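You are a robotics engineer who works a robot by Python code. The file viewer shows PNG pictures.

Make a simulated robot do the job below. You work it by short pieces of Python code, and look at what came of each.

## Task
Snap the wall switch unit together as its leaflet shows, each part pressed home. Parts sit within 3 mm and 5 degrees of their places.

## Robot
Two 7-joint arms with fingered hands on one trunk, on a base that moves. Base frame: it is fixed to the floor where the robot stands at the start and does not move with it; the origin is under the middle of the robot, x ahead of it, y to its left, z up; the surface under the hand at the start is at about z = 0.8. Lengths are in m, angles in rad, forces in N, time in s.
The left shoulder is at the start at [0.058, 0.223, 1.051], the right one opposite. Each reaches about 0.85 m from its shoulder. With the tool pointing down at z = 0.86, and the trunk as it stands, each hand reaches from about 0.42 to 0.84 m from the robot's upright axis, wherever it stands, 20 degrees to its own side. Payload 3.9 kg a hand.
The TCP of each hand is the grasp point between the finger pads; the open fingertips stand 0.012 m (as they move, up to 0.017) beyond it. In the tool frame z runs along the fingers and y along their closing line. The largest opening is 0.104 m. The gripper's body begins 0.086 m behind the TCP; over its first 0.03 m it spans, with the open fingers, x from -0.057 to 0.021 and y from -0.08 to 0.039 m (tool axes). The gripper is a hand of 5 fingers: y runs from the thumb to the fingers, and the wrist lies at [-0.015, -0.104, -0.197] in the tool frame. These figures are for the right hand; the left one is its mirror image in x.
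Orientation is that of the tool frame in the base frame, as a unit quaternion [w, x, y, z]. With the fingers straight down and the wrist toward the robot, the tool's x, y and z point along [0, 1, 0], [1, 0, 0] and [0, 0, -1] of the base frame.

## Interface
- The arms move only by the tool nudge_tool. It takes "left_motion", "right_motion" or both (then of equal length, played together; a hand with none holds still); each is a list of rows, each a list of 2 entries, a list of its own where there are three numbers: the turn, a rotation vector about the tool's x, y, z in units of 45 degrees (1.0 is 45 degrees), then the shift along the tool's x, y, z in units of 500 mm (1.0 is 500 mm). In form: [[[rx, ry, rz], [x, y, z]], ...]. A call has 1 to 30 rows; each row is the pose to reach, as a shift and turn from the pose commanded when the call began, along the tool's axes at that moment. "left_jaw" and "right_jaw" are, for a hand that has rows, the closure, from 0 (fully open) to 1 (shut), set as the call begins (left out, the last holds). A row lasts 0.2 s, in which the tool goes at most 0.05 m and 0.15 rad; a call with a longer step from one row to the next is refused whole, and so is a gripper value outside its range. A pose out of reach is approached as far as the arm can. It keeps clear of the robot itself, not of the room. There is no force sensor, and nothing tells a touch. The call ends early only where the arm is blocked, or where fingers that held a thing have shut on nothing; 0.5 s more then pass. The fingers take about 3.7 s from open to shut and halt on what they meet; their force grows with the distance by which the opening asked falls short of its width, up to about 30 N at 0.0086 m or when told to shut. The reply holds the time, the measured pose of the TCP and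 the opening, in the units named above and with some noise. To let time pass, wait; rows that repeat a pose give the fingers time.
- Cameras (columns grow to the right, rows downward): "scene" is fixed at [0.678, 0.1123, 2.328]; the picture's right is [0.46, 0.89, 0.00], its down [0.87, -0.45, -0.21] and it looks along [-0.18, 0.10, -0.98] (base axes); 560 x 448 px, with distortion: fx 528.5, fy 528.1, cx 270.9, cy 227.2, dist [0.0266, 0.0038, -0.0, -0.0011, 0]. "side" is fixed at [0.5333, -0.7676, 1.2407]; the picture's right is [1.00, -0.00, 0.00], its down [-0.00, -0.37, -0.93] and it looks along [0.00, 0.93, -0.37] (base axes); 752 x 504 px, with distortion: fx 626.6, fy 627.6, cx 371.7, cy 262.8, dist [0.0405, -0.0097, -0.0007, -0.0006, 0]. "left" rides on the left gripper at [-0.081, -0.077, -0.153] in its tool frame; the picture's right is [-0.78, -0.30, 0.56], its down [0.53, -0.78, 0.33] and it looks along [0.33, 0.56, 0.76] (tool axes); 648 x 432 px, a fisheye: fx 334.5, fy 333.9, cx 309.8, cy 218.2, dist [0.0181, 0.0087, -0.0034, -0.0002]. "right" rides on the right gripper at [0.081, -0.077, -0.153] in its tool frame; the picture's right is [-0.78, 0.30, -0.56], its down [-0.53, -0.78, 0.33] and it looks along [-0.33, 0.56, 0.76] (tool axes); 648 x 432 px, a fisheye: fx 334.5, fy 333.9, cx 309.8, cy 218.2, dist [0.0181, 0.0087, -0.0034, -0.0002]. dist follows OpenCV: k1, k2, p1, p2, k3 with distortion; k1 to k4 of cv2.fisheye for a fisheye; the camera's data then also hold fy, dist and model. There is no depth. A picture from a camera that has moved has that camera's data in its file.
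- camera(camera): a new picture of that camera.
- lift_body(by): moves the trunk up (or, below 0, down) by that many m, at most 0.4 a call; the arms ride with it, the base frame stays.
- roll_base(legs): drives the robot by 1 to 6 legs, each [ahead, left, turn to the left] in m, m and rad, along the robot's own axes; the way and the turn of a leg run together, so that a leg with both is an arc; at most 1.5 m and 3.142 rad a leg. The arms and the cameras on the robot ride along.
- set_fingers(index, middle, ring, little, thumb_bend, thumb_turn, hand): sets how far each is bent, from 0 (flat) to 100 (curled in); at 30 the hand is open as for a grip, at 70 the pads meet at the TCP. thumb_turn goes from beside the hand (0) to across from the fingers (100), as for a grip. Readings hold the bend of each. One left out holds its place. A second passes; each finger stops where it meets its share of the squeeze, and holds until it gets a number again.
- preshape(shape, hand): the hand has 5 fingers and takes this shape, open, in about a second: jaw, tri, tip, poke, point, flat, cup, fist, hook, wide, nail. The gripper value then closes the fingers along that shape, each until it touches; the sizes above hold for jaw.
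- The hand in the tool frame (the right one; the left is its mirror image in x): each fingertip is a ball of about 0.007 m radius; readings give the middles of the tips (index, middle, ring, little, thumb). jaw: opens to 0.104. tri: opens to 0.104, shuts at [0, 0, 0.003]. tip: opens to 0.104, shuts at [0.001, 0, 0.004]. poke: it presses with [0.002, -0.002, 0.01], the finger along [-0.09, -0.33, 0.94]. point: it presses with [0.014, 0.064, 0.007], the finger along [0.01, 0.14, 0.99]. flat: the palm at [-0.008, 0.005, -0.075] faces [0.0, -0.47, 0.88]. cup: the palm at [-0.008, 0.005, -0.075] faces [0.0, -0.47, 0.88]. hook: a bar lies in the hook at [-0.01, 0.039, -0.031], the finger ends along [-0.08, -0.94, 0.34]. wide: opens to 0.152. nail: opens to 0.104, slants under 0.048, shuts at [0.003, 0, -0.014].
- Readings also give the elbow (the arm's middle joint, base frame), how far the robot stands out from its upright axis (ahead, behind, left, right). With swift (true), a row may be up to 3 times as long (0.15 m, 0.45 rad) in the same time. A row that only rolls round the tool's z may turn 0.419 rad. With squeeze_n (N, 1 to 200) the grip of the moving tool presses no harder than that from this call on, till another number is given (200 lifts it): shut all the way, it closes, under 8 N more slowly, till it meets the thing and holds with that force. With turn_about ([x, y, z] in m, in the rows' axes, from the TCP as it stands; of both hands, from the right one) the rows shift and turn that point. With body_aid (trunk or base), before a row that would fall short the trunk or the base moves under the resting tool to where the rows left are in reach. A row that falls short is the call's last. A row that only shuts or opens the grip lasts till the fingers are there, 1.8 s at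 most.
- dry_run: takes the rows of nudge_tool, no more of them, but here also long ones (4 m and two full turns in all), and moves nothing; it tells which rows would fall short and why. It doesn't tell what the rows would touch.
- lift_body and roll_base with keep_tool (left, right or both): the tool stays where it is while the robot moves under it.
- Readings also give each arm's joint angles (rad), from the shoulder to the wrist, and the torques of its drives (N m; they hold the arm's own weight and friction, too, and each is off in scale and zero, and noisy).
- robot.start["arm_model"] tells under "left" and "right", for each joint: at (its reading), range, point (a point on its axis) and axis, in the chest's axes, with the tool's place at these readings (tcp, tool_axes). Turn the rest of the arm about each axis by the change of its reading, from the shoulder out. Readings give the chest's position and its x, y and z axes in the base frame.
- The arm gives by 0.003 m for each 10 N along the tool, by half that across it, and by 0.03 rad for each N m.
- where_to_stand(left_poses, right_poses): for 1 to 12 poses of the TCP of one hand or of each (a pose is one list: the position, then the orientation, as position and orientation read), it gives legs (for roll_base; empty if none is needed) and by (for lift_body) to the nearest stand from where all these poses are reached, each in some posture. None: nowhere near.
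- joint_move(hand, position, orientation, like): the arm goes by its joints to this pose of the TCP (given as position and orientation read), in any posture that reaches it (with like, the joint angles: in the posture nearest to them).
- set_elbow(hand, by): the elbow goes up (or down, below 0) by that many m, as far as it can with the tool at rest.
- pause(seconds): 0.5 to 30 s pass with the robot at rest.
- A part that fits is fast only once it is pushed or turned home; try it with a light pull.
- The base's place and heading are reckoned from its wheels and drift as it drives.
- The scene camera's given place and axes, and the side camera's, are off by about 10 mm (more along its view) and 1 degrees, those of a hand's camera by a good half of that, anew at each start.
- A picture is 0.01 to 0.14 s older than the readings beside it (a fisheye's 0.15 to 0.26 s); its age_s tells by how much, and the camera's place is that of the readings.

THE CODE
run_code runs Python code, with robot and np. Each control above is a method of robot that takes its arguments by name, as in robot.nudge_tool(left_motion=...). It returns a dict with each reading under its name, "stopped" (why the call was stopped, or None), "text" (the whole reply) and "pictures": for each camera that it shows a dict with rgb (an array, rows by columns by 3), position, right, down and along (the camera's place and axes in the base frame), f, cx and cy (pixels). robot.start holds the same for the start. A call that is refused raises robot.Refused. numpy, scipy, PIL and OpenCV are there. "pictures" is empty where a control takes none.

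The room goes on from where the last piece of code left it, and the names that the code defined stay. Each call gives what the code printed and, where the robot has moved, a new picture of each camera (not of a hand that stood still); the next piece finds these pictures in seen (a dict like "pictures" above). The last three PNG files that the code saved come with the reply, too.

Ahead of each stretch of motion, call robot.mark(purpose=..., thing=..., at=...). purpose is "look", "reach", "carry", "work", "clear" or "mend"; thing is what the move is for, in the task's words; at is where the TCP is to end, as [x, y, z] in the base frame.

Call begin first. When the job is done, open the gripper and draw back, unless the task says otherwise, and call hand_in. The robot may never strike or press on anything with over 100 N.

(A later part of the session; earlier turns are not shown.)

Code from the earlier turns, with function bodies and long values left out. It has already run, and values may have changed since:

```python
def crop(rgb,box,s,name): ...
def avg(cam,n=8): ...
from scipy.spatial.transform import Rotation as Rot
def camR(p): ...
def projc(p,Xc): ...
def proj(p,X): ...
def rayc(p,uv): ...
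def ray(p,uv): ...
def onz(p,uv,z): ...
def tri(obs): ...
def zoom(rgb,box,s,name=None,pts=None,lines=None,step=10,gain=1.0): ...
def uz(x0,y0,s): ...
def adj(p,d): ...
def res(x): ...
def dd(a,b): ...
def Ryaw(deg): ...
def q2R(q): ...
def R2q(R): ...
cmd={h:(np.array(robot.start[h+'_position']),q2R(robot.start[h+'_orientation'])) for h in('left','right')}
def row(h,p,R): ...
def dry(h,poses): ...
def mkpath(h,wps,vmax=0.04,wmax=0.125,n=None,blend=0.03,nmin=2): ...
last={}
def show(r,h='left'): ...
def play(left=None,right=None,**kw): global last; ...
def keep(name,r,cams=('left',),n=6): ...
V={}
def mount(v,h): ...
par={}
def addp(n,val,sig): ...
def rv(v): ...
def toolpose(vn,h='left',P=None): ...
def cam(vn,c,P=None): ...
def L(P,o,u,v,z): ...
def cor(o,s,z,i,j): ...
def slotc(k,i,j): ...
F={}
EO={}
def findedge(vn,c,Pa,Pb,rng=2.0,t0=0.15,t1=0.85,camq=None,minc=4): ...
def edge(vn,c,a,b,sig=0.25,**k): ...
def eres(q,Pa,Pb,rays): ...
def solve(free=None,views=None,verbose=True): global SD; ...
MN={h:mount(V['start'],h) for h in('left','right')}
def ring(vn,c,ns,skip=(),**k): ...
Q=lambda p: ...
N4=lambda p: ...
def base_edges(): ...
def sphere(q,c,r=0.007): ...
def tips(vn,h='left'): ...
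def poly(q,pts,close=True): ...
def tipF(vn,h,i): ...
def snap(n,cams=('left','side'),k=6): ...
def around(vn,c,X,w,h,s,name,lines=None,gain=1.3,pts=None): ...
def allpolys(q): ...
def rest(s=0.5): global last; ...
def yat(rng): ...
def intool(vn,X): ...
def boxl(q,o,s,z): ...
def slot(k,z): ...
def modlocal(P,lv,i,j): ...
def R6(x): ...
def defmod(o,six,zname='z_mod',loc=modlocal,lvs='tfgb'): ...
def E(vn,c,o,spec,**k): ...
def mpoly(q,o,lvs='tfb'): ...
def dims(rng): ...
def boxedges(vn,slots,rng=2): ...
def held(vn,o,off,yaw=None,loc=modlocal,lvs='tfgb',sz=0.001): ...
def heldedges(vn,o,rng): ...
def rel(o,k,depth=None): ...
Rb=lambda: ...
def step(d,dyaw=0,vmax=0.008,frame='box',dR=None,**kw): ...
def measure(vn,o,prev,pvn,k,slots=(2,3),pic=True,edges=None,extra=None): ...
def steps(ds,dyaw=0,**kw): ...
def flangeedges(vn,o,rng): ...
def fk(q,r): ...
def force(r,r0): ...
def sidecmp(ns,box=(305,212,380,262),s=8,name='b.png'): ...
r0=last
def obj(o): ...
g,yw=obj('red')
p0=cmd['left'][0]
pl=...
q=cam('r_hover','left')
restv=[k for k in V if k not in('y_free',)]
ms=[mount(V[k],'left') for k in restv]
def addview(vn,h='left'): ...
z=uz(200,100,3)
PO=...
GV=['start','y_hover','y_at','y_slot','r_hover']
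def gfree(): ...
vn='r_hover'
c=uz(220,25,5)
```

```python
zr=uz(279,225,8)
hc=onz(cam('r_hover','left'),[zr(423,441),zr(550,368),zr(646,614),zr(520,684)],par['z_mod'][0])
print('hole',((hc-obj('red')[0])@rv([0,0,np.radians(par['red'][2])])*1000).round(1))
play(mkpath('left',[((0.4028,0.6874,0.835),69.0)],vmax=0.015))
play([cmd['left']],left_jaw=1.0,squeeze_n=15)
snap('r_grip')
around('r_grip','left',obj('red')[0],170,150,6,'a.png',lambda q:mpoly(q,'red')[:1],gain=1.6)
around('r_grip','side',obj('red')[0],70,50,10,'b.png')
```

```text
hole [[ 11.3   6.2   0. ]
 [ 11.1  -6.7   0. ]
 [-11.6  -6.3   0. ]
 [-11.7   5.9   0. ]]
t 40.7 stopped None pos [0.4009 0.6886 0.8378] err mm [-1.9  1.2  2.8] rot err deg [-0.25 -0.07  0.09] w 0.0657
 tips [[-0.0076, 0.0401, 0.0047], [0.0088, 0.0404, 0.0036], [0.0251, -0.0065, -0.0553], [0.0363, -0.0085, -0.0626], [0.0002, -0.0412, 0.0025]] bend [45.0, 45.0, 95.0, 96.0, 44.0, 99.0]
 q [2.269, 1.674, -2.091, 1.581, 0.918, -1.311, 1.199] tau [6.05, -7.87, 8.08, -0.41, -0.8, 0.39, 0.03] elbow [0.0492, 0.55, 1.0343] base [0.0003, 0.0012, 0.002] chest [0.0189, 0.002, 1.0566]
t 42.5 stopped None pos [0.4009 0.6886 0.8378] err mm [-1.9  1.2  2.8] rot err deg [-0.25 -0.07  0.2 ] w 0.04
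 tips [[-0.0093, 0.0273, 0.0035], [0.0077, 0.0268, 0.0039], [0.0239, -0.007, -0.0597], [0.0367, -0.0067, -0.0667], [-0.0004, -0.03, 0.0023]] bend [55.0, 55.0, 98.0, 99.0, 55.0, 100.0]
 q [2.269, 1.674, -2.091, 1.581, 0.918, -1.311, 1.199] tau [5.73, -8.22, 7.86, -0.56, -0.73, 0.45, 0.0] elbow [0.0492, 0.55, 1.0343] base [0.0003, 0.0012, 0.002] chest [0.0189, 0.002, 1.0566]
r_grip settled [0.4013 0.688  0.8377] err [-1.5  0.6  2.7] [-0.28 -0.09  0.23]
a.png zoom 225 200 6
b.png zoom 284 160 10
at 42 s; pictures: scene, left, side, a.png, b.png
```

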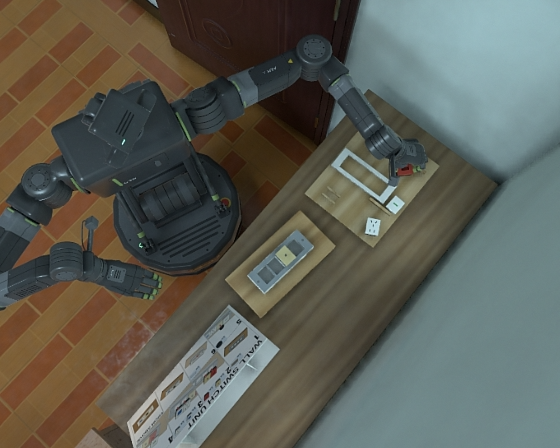

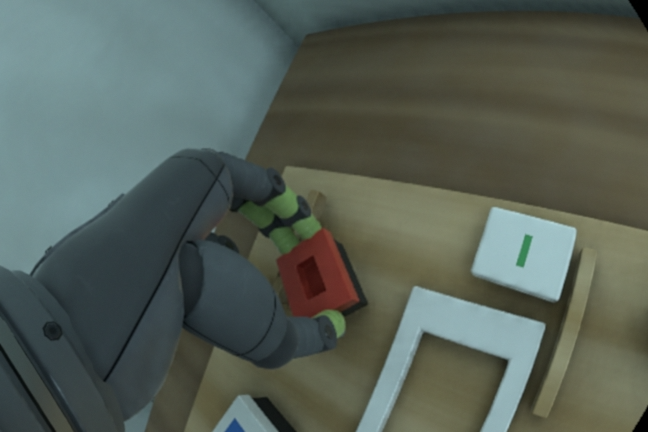

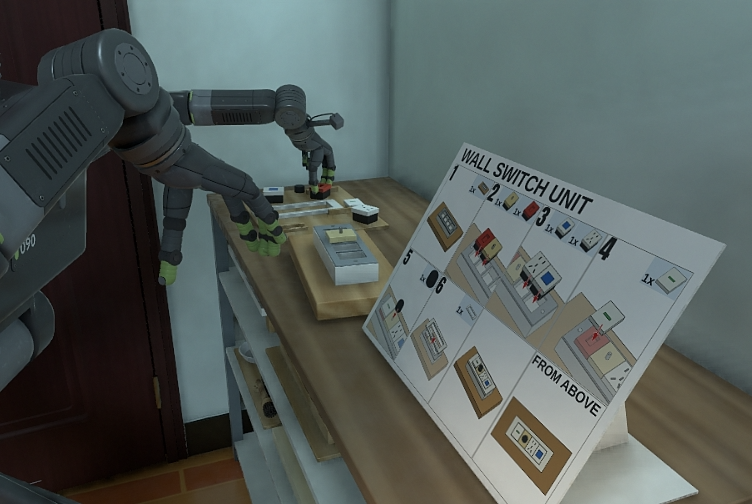

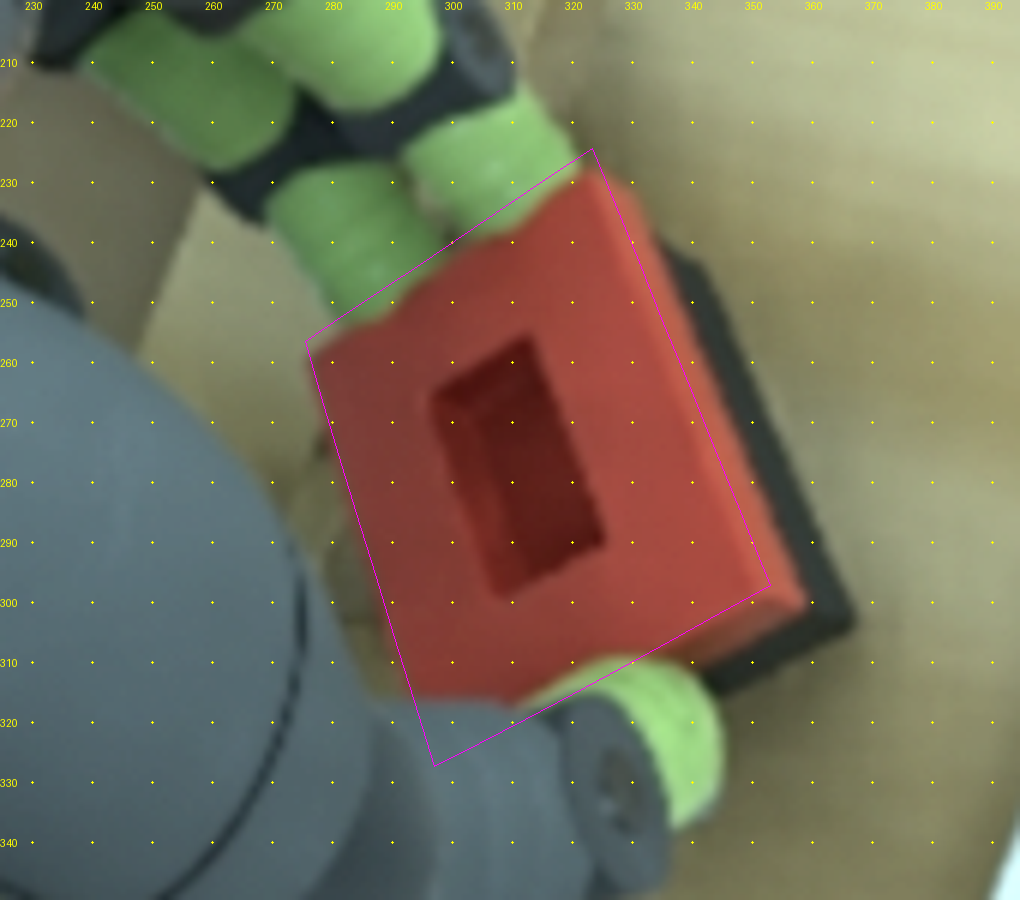

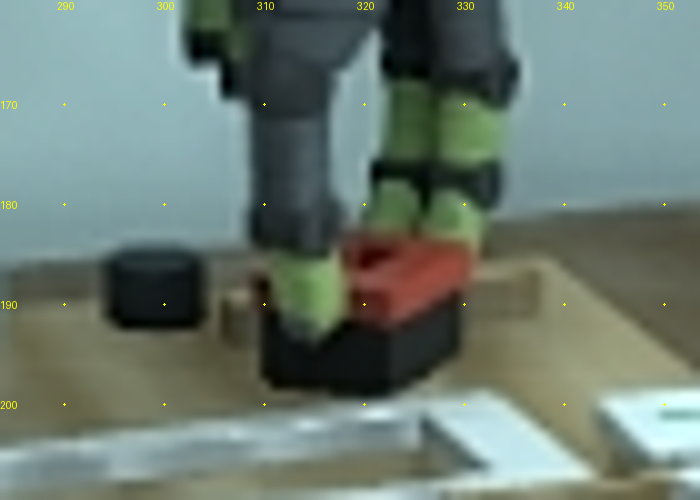

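```python
yb=par['box'][2]
tgt=slot(0,0.898)+Rb()@np.array([0.004,-0.0005,0])
robot.mark(purpose='carry',thing='red switch module',at=[float(tgt[0]),float(tgt[1]),0.879])
p0=cmd['left'][0]
pl=mkpath('left',[(p0+[0,0,0.05],69),(tgt+[-0.015,0.10,0.035],yb+8),(tgt+[0,0,0.03],yb-0.6),(tgt,yb-0.6)],vmax=0.032,blend=0.018)
print(len(pl)); print(np.array([p for p,R in pl])[-5:])
play(pl); rest()
measure('r_rim','rh',np.array([-0.0002,-0.0025,-0.0003]),None,0)
```

```text
18
[[0.4571 0.3442 0.9311]
 [0.4617 0.3138 0.9296]
 [0.4657 0.2872 0.9242]
 [0.4664 0.2824 0.9083]
 [0.4664 0.2824 0.898 ]]
t 47.2 stopped None pos [0.4667 0.2829 0.8994] err mm [0.3 0.5 1.4] rot err deg [-0.25  0.05 -0.21] w 0.0392
 tips [[-0.0091, 0.0258, 0.004], [0.0088, 0.0262, 0.0035], [0.0254, -0.0047, -0.065], [0.0369, -0.0056, -0.0705], [-0.0004, -0.03, 0.0023]] bend [55.0, 55.0, 100.0, 100.0, 55.0, 100.0]
 q [2.307, 1.164, -2.046, 2.246, 1.129, -1.325, 1.395] tau [9.82, -4.24, 6.87, -2.46, -0.83, 0.39, -0.05] elbow [0.1849, 0.5172, 1.1194] base [0.0003, 0.0012, 0.002] chest [0.0197, 0.0004, 1.0564]
t 47.7 stopped None pos [0.4667 0.283  0.8992] err mm [0.3 0.6 1.2] rot err deg [-0.25  0.05 -0.21] w 0.0392
 tips [[-0.0091, 0.0258, 0.004], [0.0088, 0.0262, 0.0035], [0.0254, -0.0047, -0.065], [0.0369, -0.0056, -0.0705], [-0.0004, -0.03, 0.0023]] bend [55.0, 55.0, 100.0, 100.0, 55.0, 100.0]
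 q [2.306, 1.164, -2.046, 2.246, 1.129, -1.325, 1.395] tau [10.22, -4.67, 7.02, -2.34, -0.79, 0.32, -0.01] elbow [0.1849, 0.5172, 1.1194] base [0.0003, 0.0012, 0.002] chest [0.0197, 0.0005, 1.0564]
r_rim settled [0.467  0.2834 0.8998] err [0.6 1.  1.8] [-0.24 -0.02 -0.25]
cost 26.7
cost 32.6
tool [0.4665 0.2829 0.8998] err box frame [0.2 0.4 1.8]
cost 129.3
cost 113.5
cost 113.0
in tool [ 1.2 -2.3  1.2]
top rel [ 1.9  1.2 31.4] bottom rel [ 1.6 -0.4  4.3] yaw 0.2 tilt [-3.4   0.57]
a.png zoom 219 202 5
b.png zoom 296 194 10
at 48 s; pictures: scene, left, side, a.png, b.png
```

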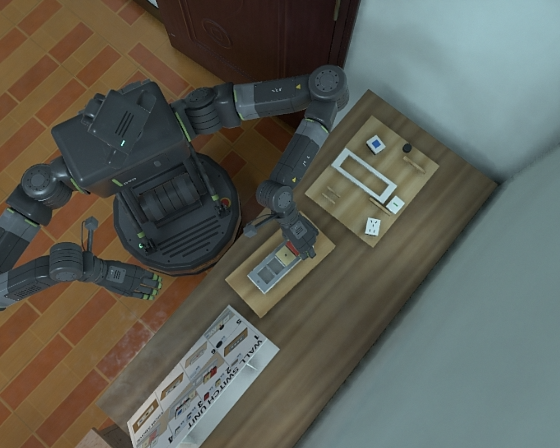

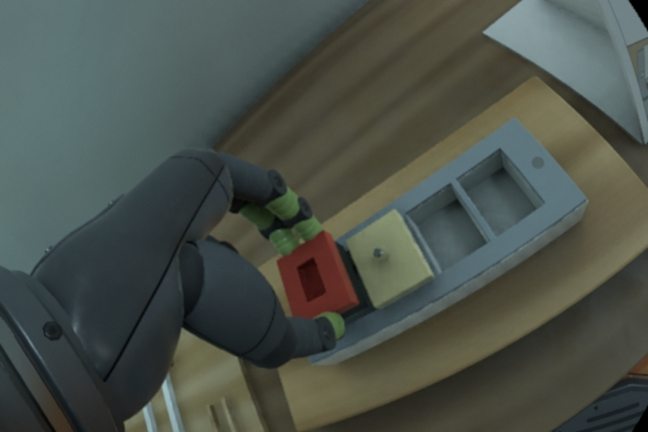

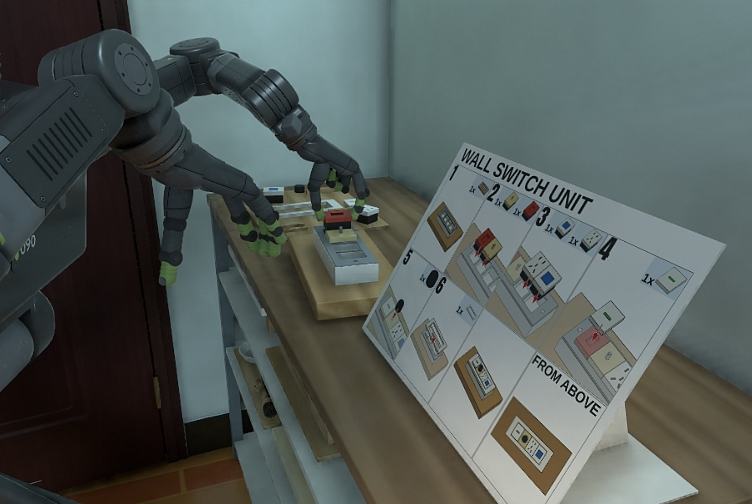

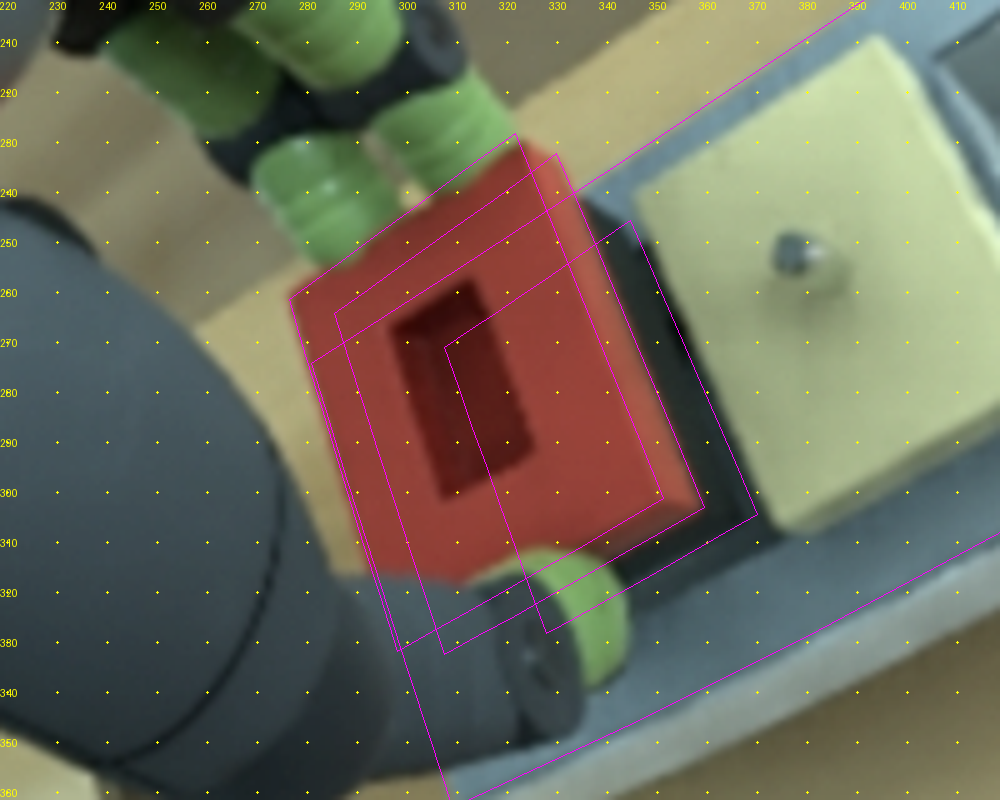

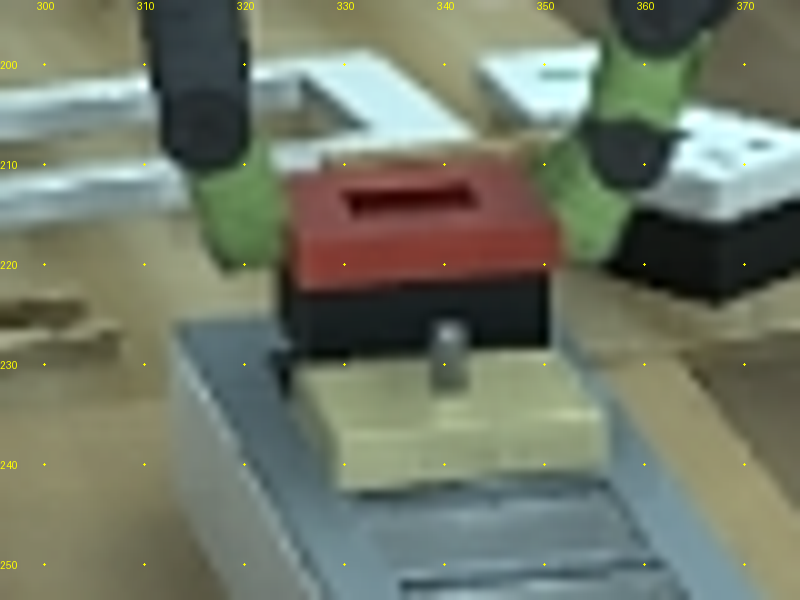

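```python
def drop(o):
    for k in list(EO):
        if k[2].startswith(o+':'): EO.pop(k)
def fitmod(vn,o,x0,lspec,sspec='',tilt=0.7,sz=0.0006,rngs=(2.5,1.5,1.5),loc=modlocal,lvs='tfgb'):
    drop(o); addp(o,x0,[.005,.005,sz,5,tilt,tilt]); defmod(o,True,loc=loc,lvs=lvs)
    for rng in rngs:
        E(vn,'left',o,lspec,rng=rng,minc=2.5)
        if sspec: E(vn,'side',o,sspec,rng=min(rng,1.5))
        solve(free=[o],views=[vn],verbose=False)
    print(o,'in tool',(intool(vn,par[o][:3])*1000).round(1))
def x_held(vn,off):
    p,R=toolpose(vn); return [*(p+R@np.array(off)),np.degrees(np.arctan2(R[1,1],R[0,1])),0,0]
fitmod('r_rim','rh',x_held('r_rim',[0,-0.0025,0]),'tpp-tpm tpp-tmp,.1,.7 fpm-fmm,.15,.9 fmm-fmp,.05,.35 gpm-bpm,.55,.9','fmm-fpm gpm-bpm,.15,.6 gmp-bmp,.4,.8'); rel('rh',0)
fitmod('r_rim','ys',[*slot(1,par['z_box']+0.0085),yb,0,0],'tpp-tpm tpp-tmp,.1,.9 fpm-fmm fmm-fmp','fmm-fpm',sz=0.002); rel('ys',1)
around('r_rim','left',slot(0.5,0.88),200,160,6,'a.png',lambda q:mpoly(q,'rh')+mpoly(q,'ys','tf'),gain=1.8)
```

```text
cost 59.0
cost 52.7
cost 52.8
rh in tool [ 1.  -2.2  1. ]
top rel [ 2.   1.  31.6] bottom rel [1.6 0.4 4.5] yaw -0.3 tilt [-1.32  0.87]
cost 54.1
cost 55.0
cost 54.9
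ys in tool [-37.6  -3.9  23.1]
top rel [0.1 0.3 9.5] bottom rel [ -0.2   0.1 -17.6] yaw -0.01 tilt [-0.39  0.49]
a.png zoom 255 191 6
at 48 s; pictures: a.png
```

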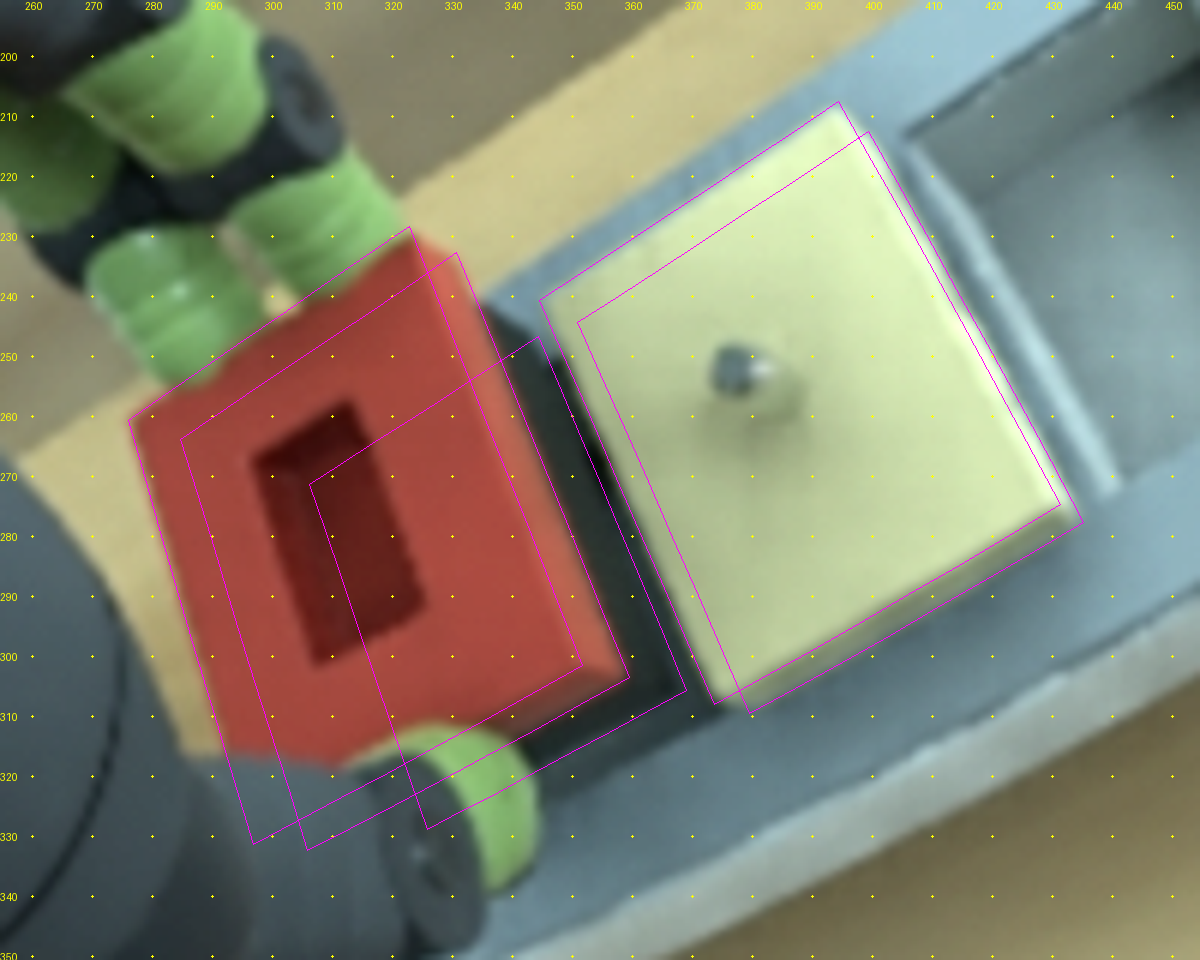

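```python
def zerr(): return (last['left_position'][2]-cmd['left'][0][2])*1000
def insert(du,dv,dyaw,depth):
    r0=last; e0=zerr()
    steps([[du,dv,-1.5],[du,dv,-3.5],[du,dv,-6.5],[du,dv,-10],[du,dv,-12]],dyaw); f=force(last,r0); print('F',f)
    if f[2]>5 or zerr()-e0>3: return False
    d=depth-12
    steps([[0,0,-d*0.4],[0,0,-d*0.8],[0,0,-d]]); print('F',force(last,r0)); return True
robot.mark(purpose='work',thing='red switch module',at=[0.465,0.282,0.879])
ok=insert(-1.7,-0.4,0.3,20.5); snap('r_in')
sidecmp(['r_rim','r_in']); around('r_in','left',slot(0.5,0.88),200,160,5,'a.png',gain=1.8)
```

```text
t 49.2 stopped None pos [0.4644 0.2838 0.8888] err mm [-0.5  2.2  2.8] rot err deg [-0.25  0.05 -0.07] w 0.0396
 tips [[-0.0078, 0.0266, 0.0048], [0.009, 0.0265, 0.0038], [0.0254, -0.0047, -0.065], [0.0369, -0.0056, -0.0705], [-0.0004, -0.03, 0.0023]] bend [55.0, 55.0, 100.0, 100.0, 55.0, 100.0]
 q [2.279, 1.171, -2.056, 2.264, 1.091, -1.316, 1.421] tau [9.52, -4.06, 6.34, -1.15, -0.31, 0.2, -0.08] elbow [0.184, 0.5182, 1.1183] base [0.0003, 0.0012, 0.002] chest [0.02, 0.0005, 1.0563]
F [2.8374 0.343  0.5619]
t 50.1 stopped None pos [0.4648 0.2823 0.879 ] err mm [-0.1  0.7  1.5] rot err deg [-0.25  0.05  0.18] w 0.0402
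 tips [[-0.0078, 0.0266, 0.0048], [0.009, 0.0265, 0.0038], [0.0254, -0.0047, -0.065], [0.0369, -0.0056, -0.0705], [-0.0004, -0.03, 0.0023]] bend [55.0, 55.0, 100.0, 100.0, 55.0, 100.0]
 q [2.257, 1.169, -2.063, 2.267, 1.063, -1.304, 1.433] tau [9.4, -4.35, 6.1, -1.26, -0.11, 0.11, -0.08] elbow [0.1864, 0.5169, 1.1129] base [0.0003, 0.0012, 0.002] chest [0.02, 0.0004, 1.0564]
F [3.4196 0.2187 0.8825]
r_in settled [0.4648 0.2819 0.879 ] err [-0.1  0.3  1.5] [-0.25  0.04  0.19]
a.png zoom 236 181 5
at 50 s; pictures: scene, left, side, b.png, a.png
```

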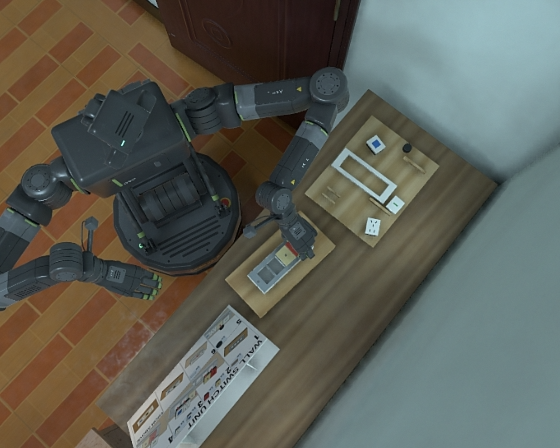

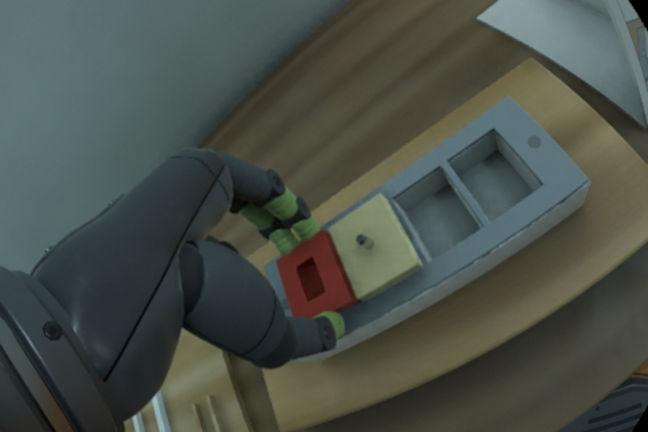

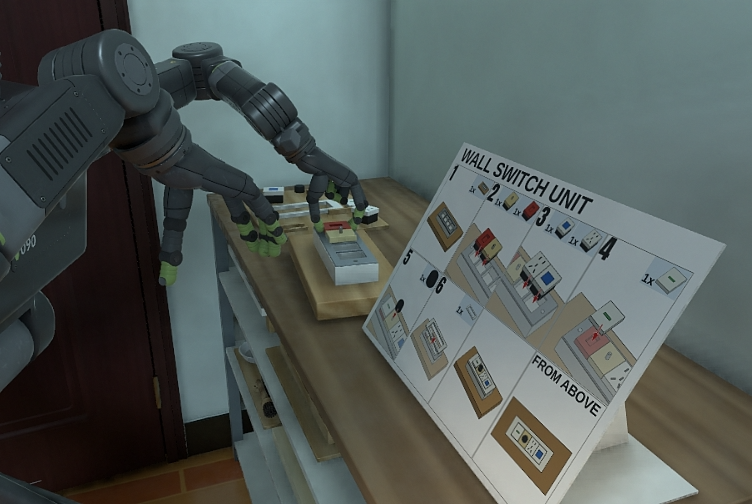

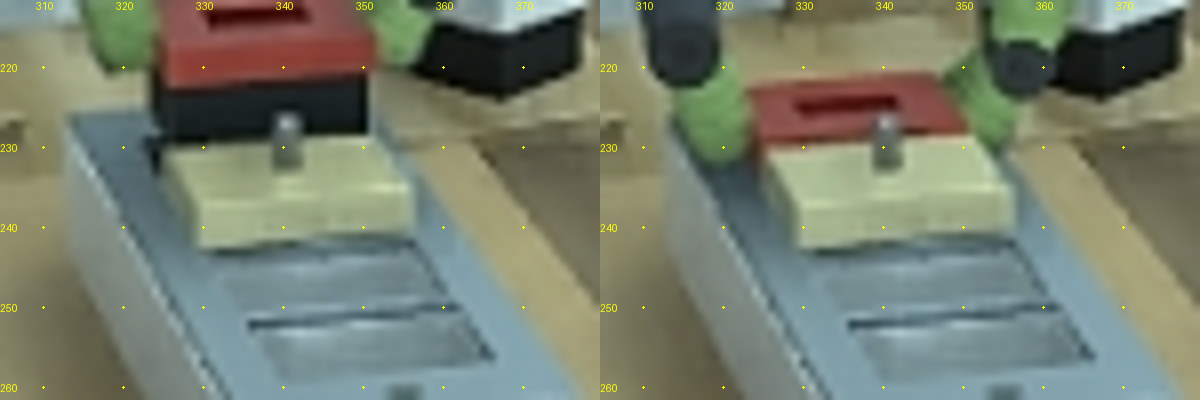

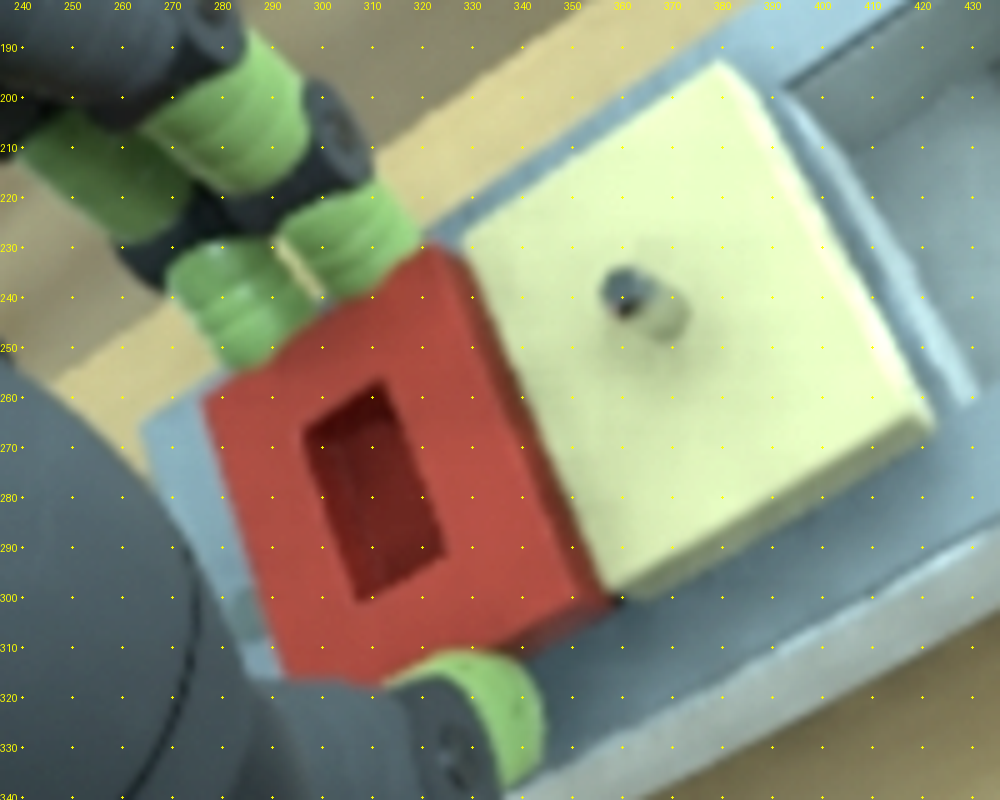

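```python
def release_press(tag,du=-2,dv=0,jaw=0.80,deep=16.5):
    steps([[0,0,0],[0,0,0.5],[0,0,4],[du/2,dv/2,11],[du,dv,15]],left_jaw=0.48,squeeze_n=200)
    play([cmd['left']],left_jaw=jaw); r0=last; snap(tag+'_rel')
    steps([[0,0.3,-4],[0,0.6,-9],[0,1,-13],[0,1,-deep+1],[0,1,-deep]]); rest(); print('F',force(last,r0)); snap(tag+'_press')
release_press('r')
sidecmp(['r_rel','r_press'],box=(310,210,365,250),s=11)
around('r_rel','left',slot(0.5,0.88),200,160,5,'a.png',gain=1.8); around('r_press','left',slot(0.5,0.88),200,160,5,'c.png',gain=1.8)
```

```text
t 52.3 stopped None pos [0.4625 0.282  0.8939] err mm [-0.4  0.9  1.4] rot err deg [-0.34  0.12  0.09] w 0.0547
 tips [[-0.0086, 0.0342, 0.0037], [0.0092, 0.0347, 0.0051], [0.0247, -0.0074, -0.0571], [0.0359, -0.0082, -0.0626], [-0.0002, -0.035, 0.0024]] bend [49.0, 49.0, 95.0, 96.0, 49.0, 100.0]
 q [2.283, 1.175, -2.037, 2.267, 1.108, -1.33, 1.408] tau [10.36, -3.9, 6.78, -1.97, -0.7, 0.25, -0.05] elbow [0.1851, 0.517, 1.1174] base [0.0003, 0.0012, 0.002] chest [0.0196, 0.0004, 1.0564]
t 53.6 stopped None pos [0.4624 0.2821 0.8938] err mm [-0.5  1.   1.3] rot err deg [-0.25  0.05  0.09] w 0.02
 tips [[-0.0078, 0.017, 0.0035], [0.0084, 0.0174, 0.0045], [0.025, -0.0062, -0.0556], [0.0365, -0.0091, -0.0623], [-0.0002, -0.0177, 0.0029]] bend [62.0, 62.0, 95.0, 96.0, 62.0, 100.0]
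 q [2.283, 1.175, -2.037, 2.267, 1.108, -1.33, 1.408] tau [9.99, -4.62, 6.84, -2.33, -0.76, 0.31, -0.02] elbow [0.1851, 0.517, 1.1174] base [0.0003, 0.0012, 0.002] chest [0.0196, 0.0004, 1.0564]
r_rel settled [0.4631 0.2815 0.8936] err [0.1 0.5 1.1] [-0.2   0.02  0.05]
t 54.7 stopped None pos [0.4623 0.2827 0.8881] err mm [-0.4  0.7 12.1] rot err deg [-0.55 -0.15 -0.07] w 0.0214
 tips [[-0.0078, 0.017, 0.0035], [0.0089, 0.0176, 0.0039], [0.025, -0.0062, -0.0556], [0.0364, -0.0077, -0.061], [-0.0002, -0.0177, 0.0029]] bend [62.0, 62.0, 95.0, 96.0, 62.0, 100.0]
 q [2.258, 1.18, -2.039, 2.267, 1.082, -1.314, 1.415] tau [2.59, -3.64, 0.35, -1.14, 0.86, 0.04, -0.2] elbow [0.1839, 0.5196, 1.1156] base [0.0003, 0.0012, 0.002] chest [0.0177, -0.0013, 1.0559]
t 55.2 stopped None pos [0.4623 0.2827 0.888 ] err mm [-0.4  0.7 12. ] rot err deg [-0.46 -0.22 -0.07] w 0.0219
 tips [[-0.0089, 0.0172, 0.0041], [0.0094, 0.0161, 0.0039], [0.025, -0.0062, -0.0556], [0.0364, -0.0077, -0.061], [-0.0002, -0.0177, 0.0029]] bend [62.0, 62.0, 95.0, 96.0, 61.0, 100.0]
 q [2.26, 1.18, -2.039, 2.265, 1.086, -1.316, 1.415] tau [2.77, -3.9, 0.33, -1.05, 0.7, 0.05, -0.18] elbow [0.1839, 0.5196, 1.1156] base [0.0003, 0.0012, 0.002] chest [0.0179, -0.0012, 1.0557]
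F [-1.8136  0.4655 18.8767]
r_press settled [0.462  0.2825 0.8875] err [-0.7  0.4 11.5] [-0.44 -0.22 -0.03]
a.png zoom 247 184 5
c.png zoom 244 180 5
at 55 s; pictures: scene, left, side, b.png, a.png, c.png
```

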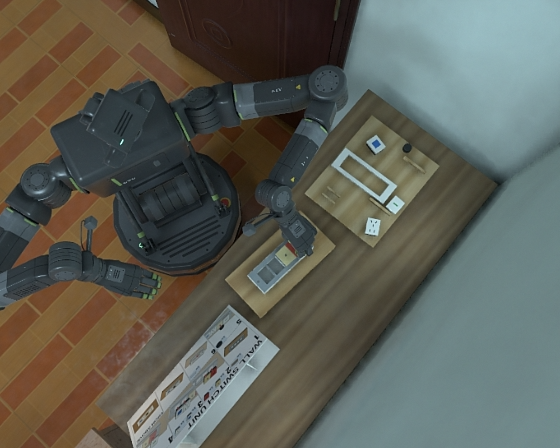

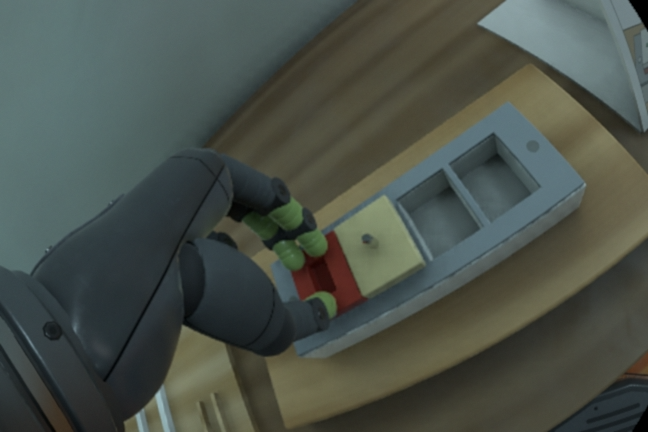

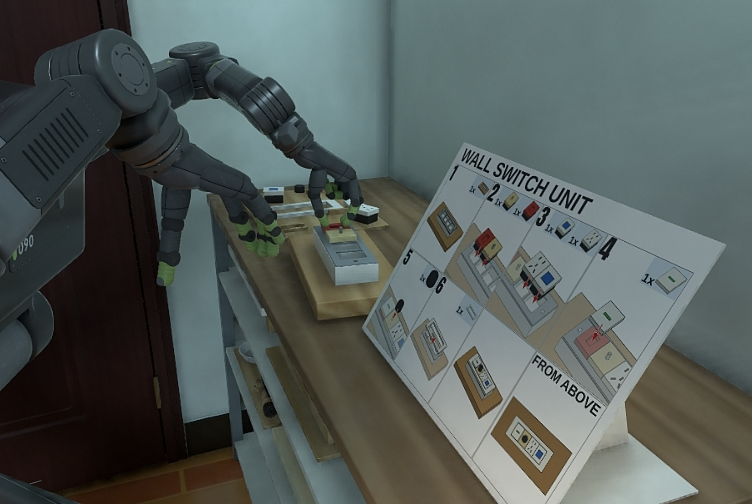

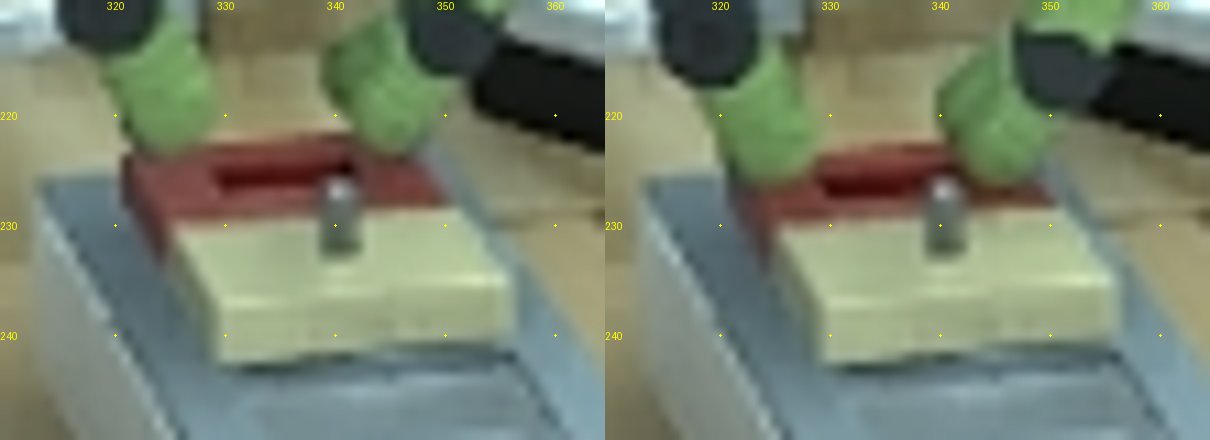

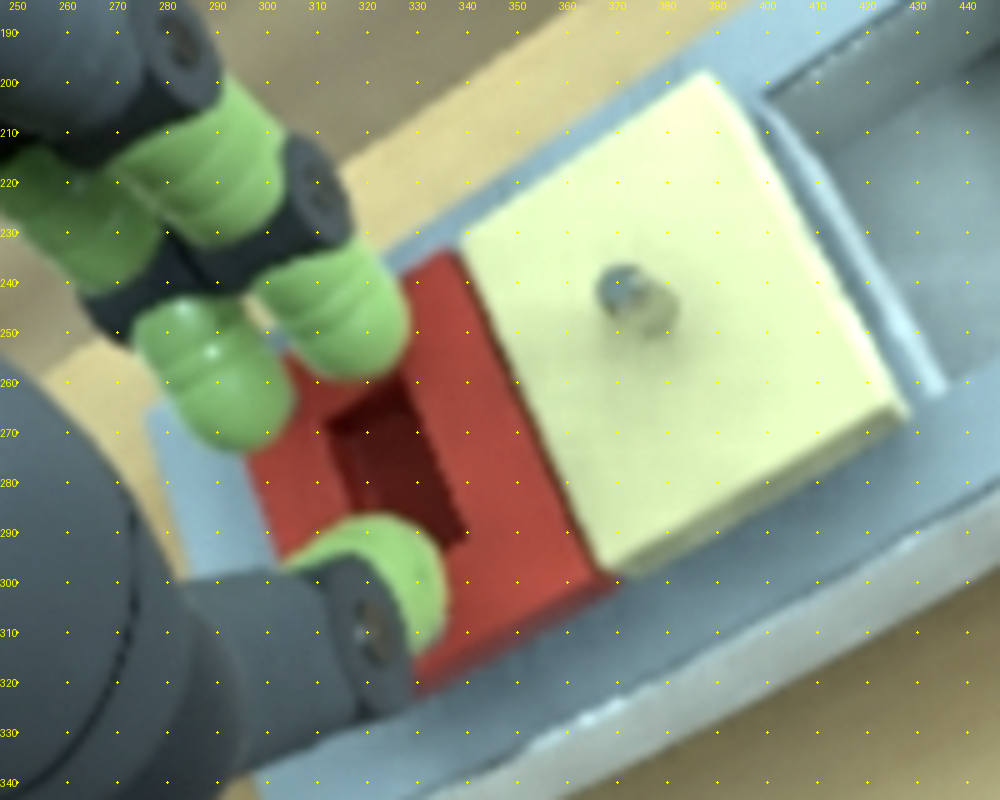

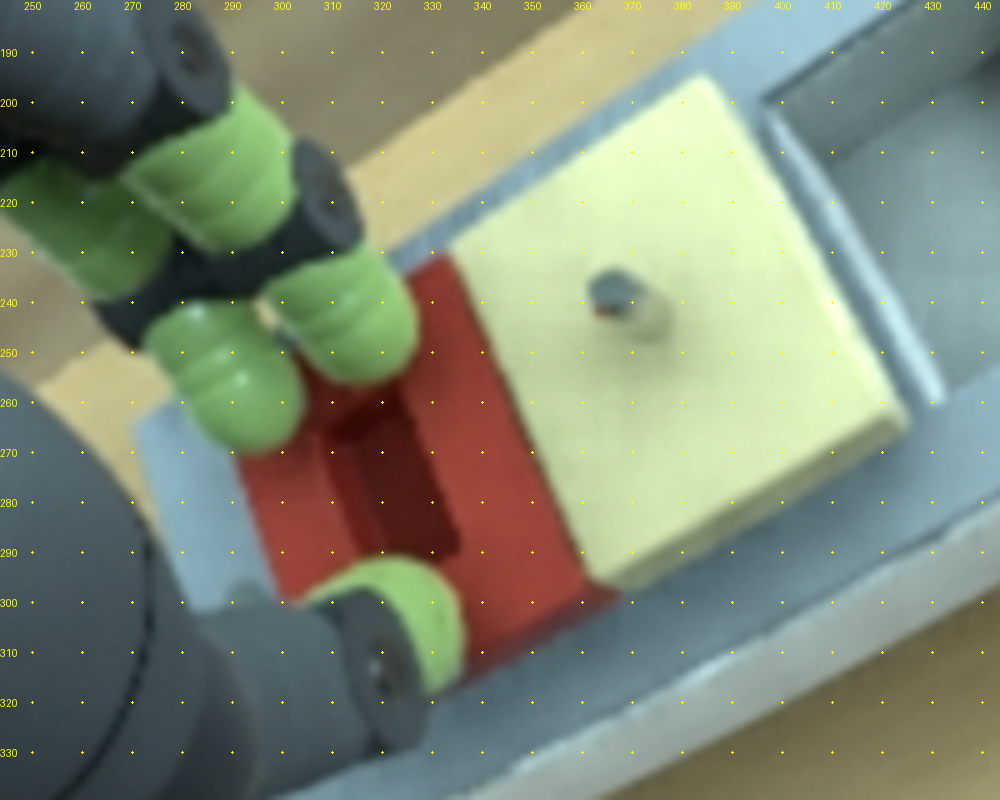

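```python
def pulltest(tag,du=1.5,dv=-0.5,sq=9):
    steps([[0,0,7],[0,0,13],[0,0,15],[du/2,dv,15],[du,dv,14],[du,dv,9],[du,dv,3],[du,dv,0.5]],left_jaw=0.46)
    play([cmd['left']],left_jaw=1.0,squeeze_n=sq); r0=last; snap(tag+'_regrip')
    steps([[0,0,2],[0,0,3.5],[0,0,4]]); print('F',force(last,r0)); snap(tag+'_pull')
pulltest('r')
sidecmp(['r_rel','r_press','r_regrip','r_pull'],box=(310,210,365,250),s=11)
around('r_pull','left',slot(0.5,0.88),200,160,5,'a.png',gain=1.8)
```

```text
t 57.1 stopped None pos [0.4644 0.2824 0.879 ] err mm [0.1 0.5 2.5] rot err deg [-0.25  0.05  0.09] w 0.0568
 tips [[-0.0087, 0.0356, 0.0042], [0.0095, 0.0364, 0.0047], [0.025, -0.0062, -0.0556], [0.0364, -0.0077, -0.061], [0.0008, -0.0357, 0.0026]] bend [48.0, 48.0, 95.0, 96.0, 48.0, 100.0]
 q [2.231, 1.175, -2.037, 2.267, 1.058, -1.311, 1.429] tau [9.82, -4.39, 6.66, -2.12, -0.82, 0.34, 0.0] elbow [0.1878, 0.5183, 1.1114] base [0.0003, 0.0012, 0.002] chest [0.0192, -0.0009, 1.0564]
t 58.5 stopped None pos [0.4648 0.2825 0.8793] err mm [0.5 0.6 2.8] rot err deg [-0.25  0.05 -0.07] w 0.05
 tips [[-0.0094, 0.0321, 0.0039], [0.009, 0.0332, 0.0051], [0.0236, -0.0069, -0.0611], [0.0352, -0.008, -0.0673], [0.0002, -0.0327, 0.0033]] bend [51.0, 49.0, 99.0, 100.0, 52.0, 100.0]
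 q [2.231, 1.175, -2.037, 2.267, 1.058, -1.312, 1.431] tau [9.51, -3.74, 6.59, -1.52, -0.47, 0.31, -0.1] elbow [0.1878, 0.5183, 1.1114] base [0.0003, 0.0012, 0.002] chest [0.0194, -0.0009, 1.0564]
r_regrip settled [0.4644 0.2819 0.8792] err [0.2 0.  2.7] [-0.21  0.02 -0.06]
t 59.6 stopped None pos [0.4639 0.2834 0.8802] err mm [-0.4  1.5 -0.3] rot err deg [-0.34  0.12  0.09] w 0.0431
 tips [[-0.0081, 0.0278, 0.0037], [0.0088, 0.0289, 0.0039], [0.0244, -0.005, -0.0656], [0.0372, -0.0045, -0.0703], [-0.0004, -0.0288, 0.0032]] bend [53.0, 54.0, 100.0, 100.0, 53.0, 100.0]
 q [2.236, 1.176, -2.032, 2.269, 1.065, -1.318, 1.426] tau [12.13, -4.21, 8.37, -2.15, -1.19, 0.31, 0.0] elbow [0.1877, 0.5216, 1.1073] base [0.0003, 0.0012, 0.002] chest [0.0197, -0.0008, 1.0563]
F [-0.6169 -0.6785 -5.5179]
r_pull settled [0.4639 0.282  0.8802] err [-0.3  0.1 -0.3] [-0.29  0.08  0.02]
a.png zoom 237 180 5
at 60 s; pictures: scene, left, side, b.png, a.png
```

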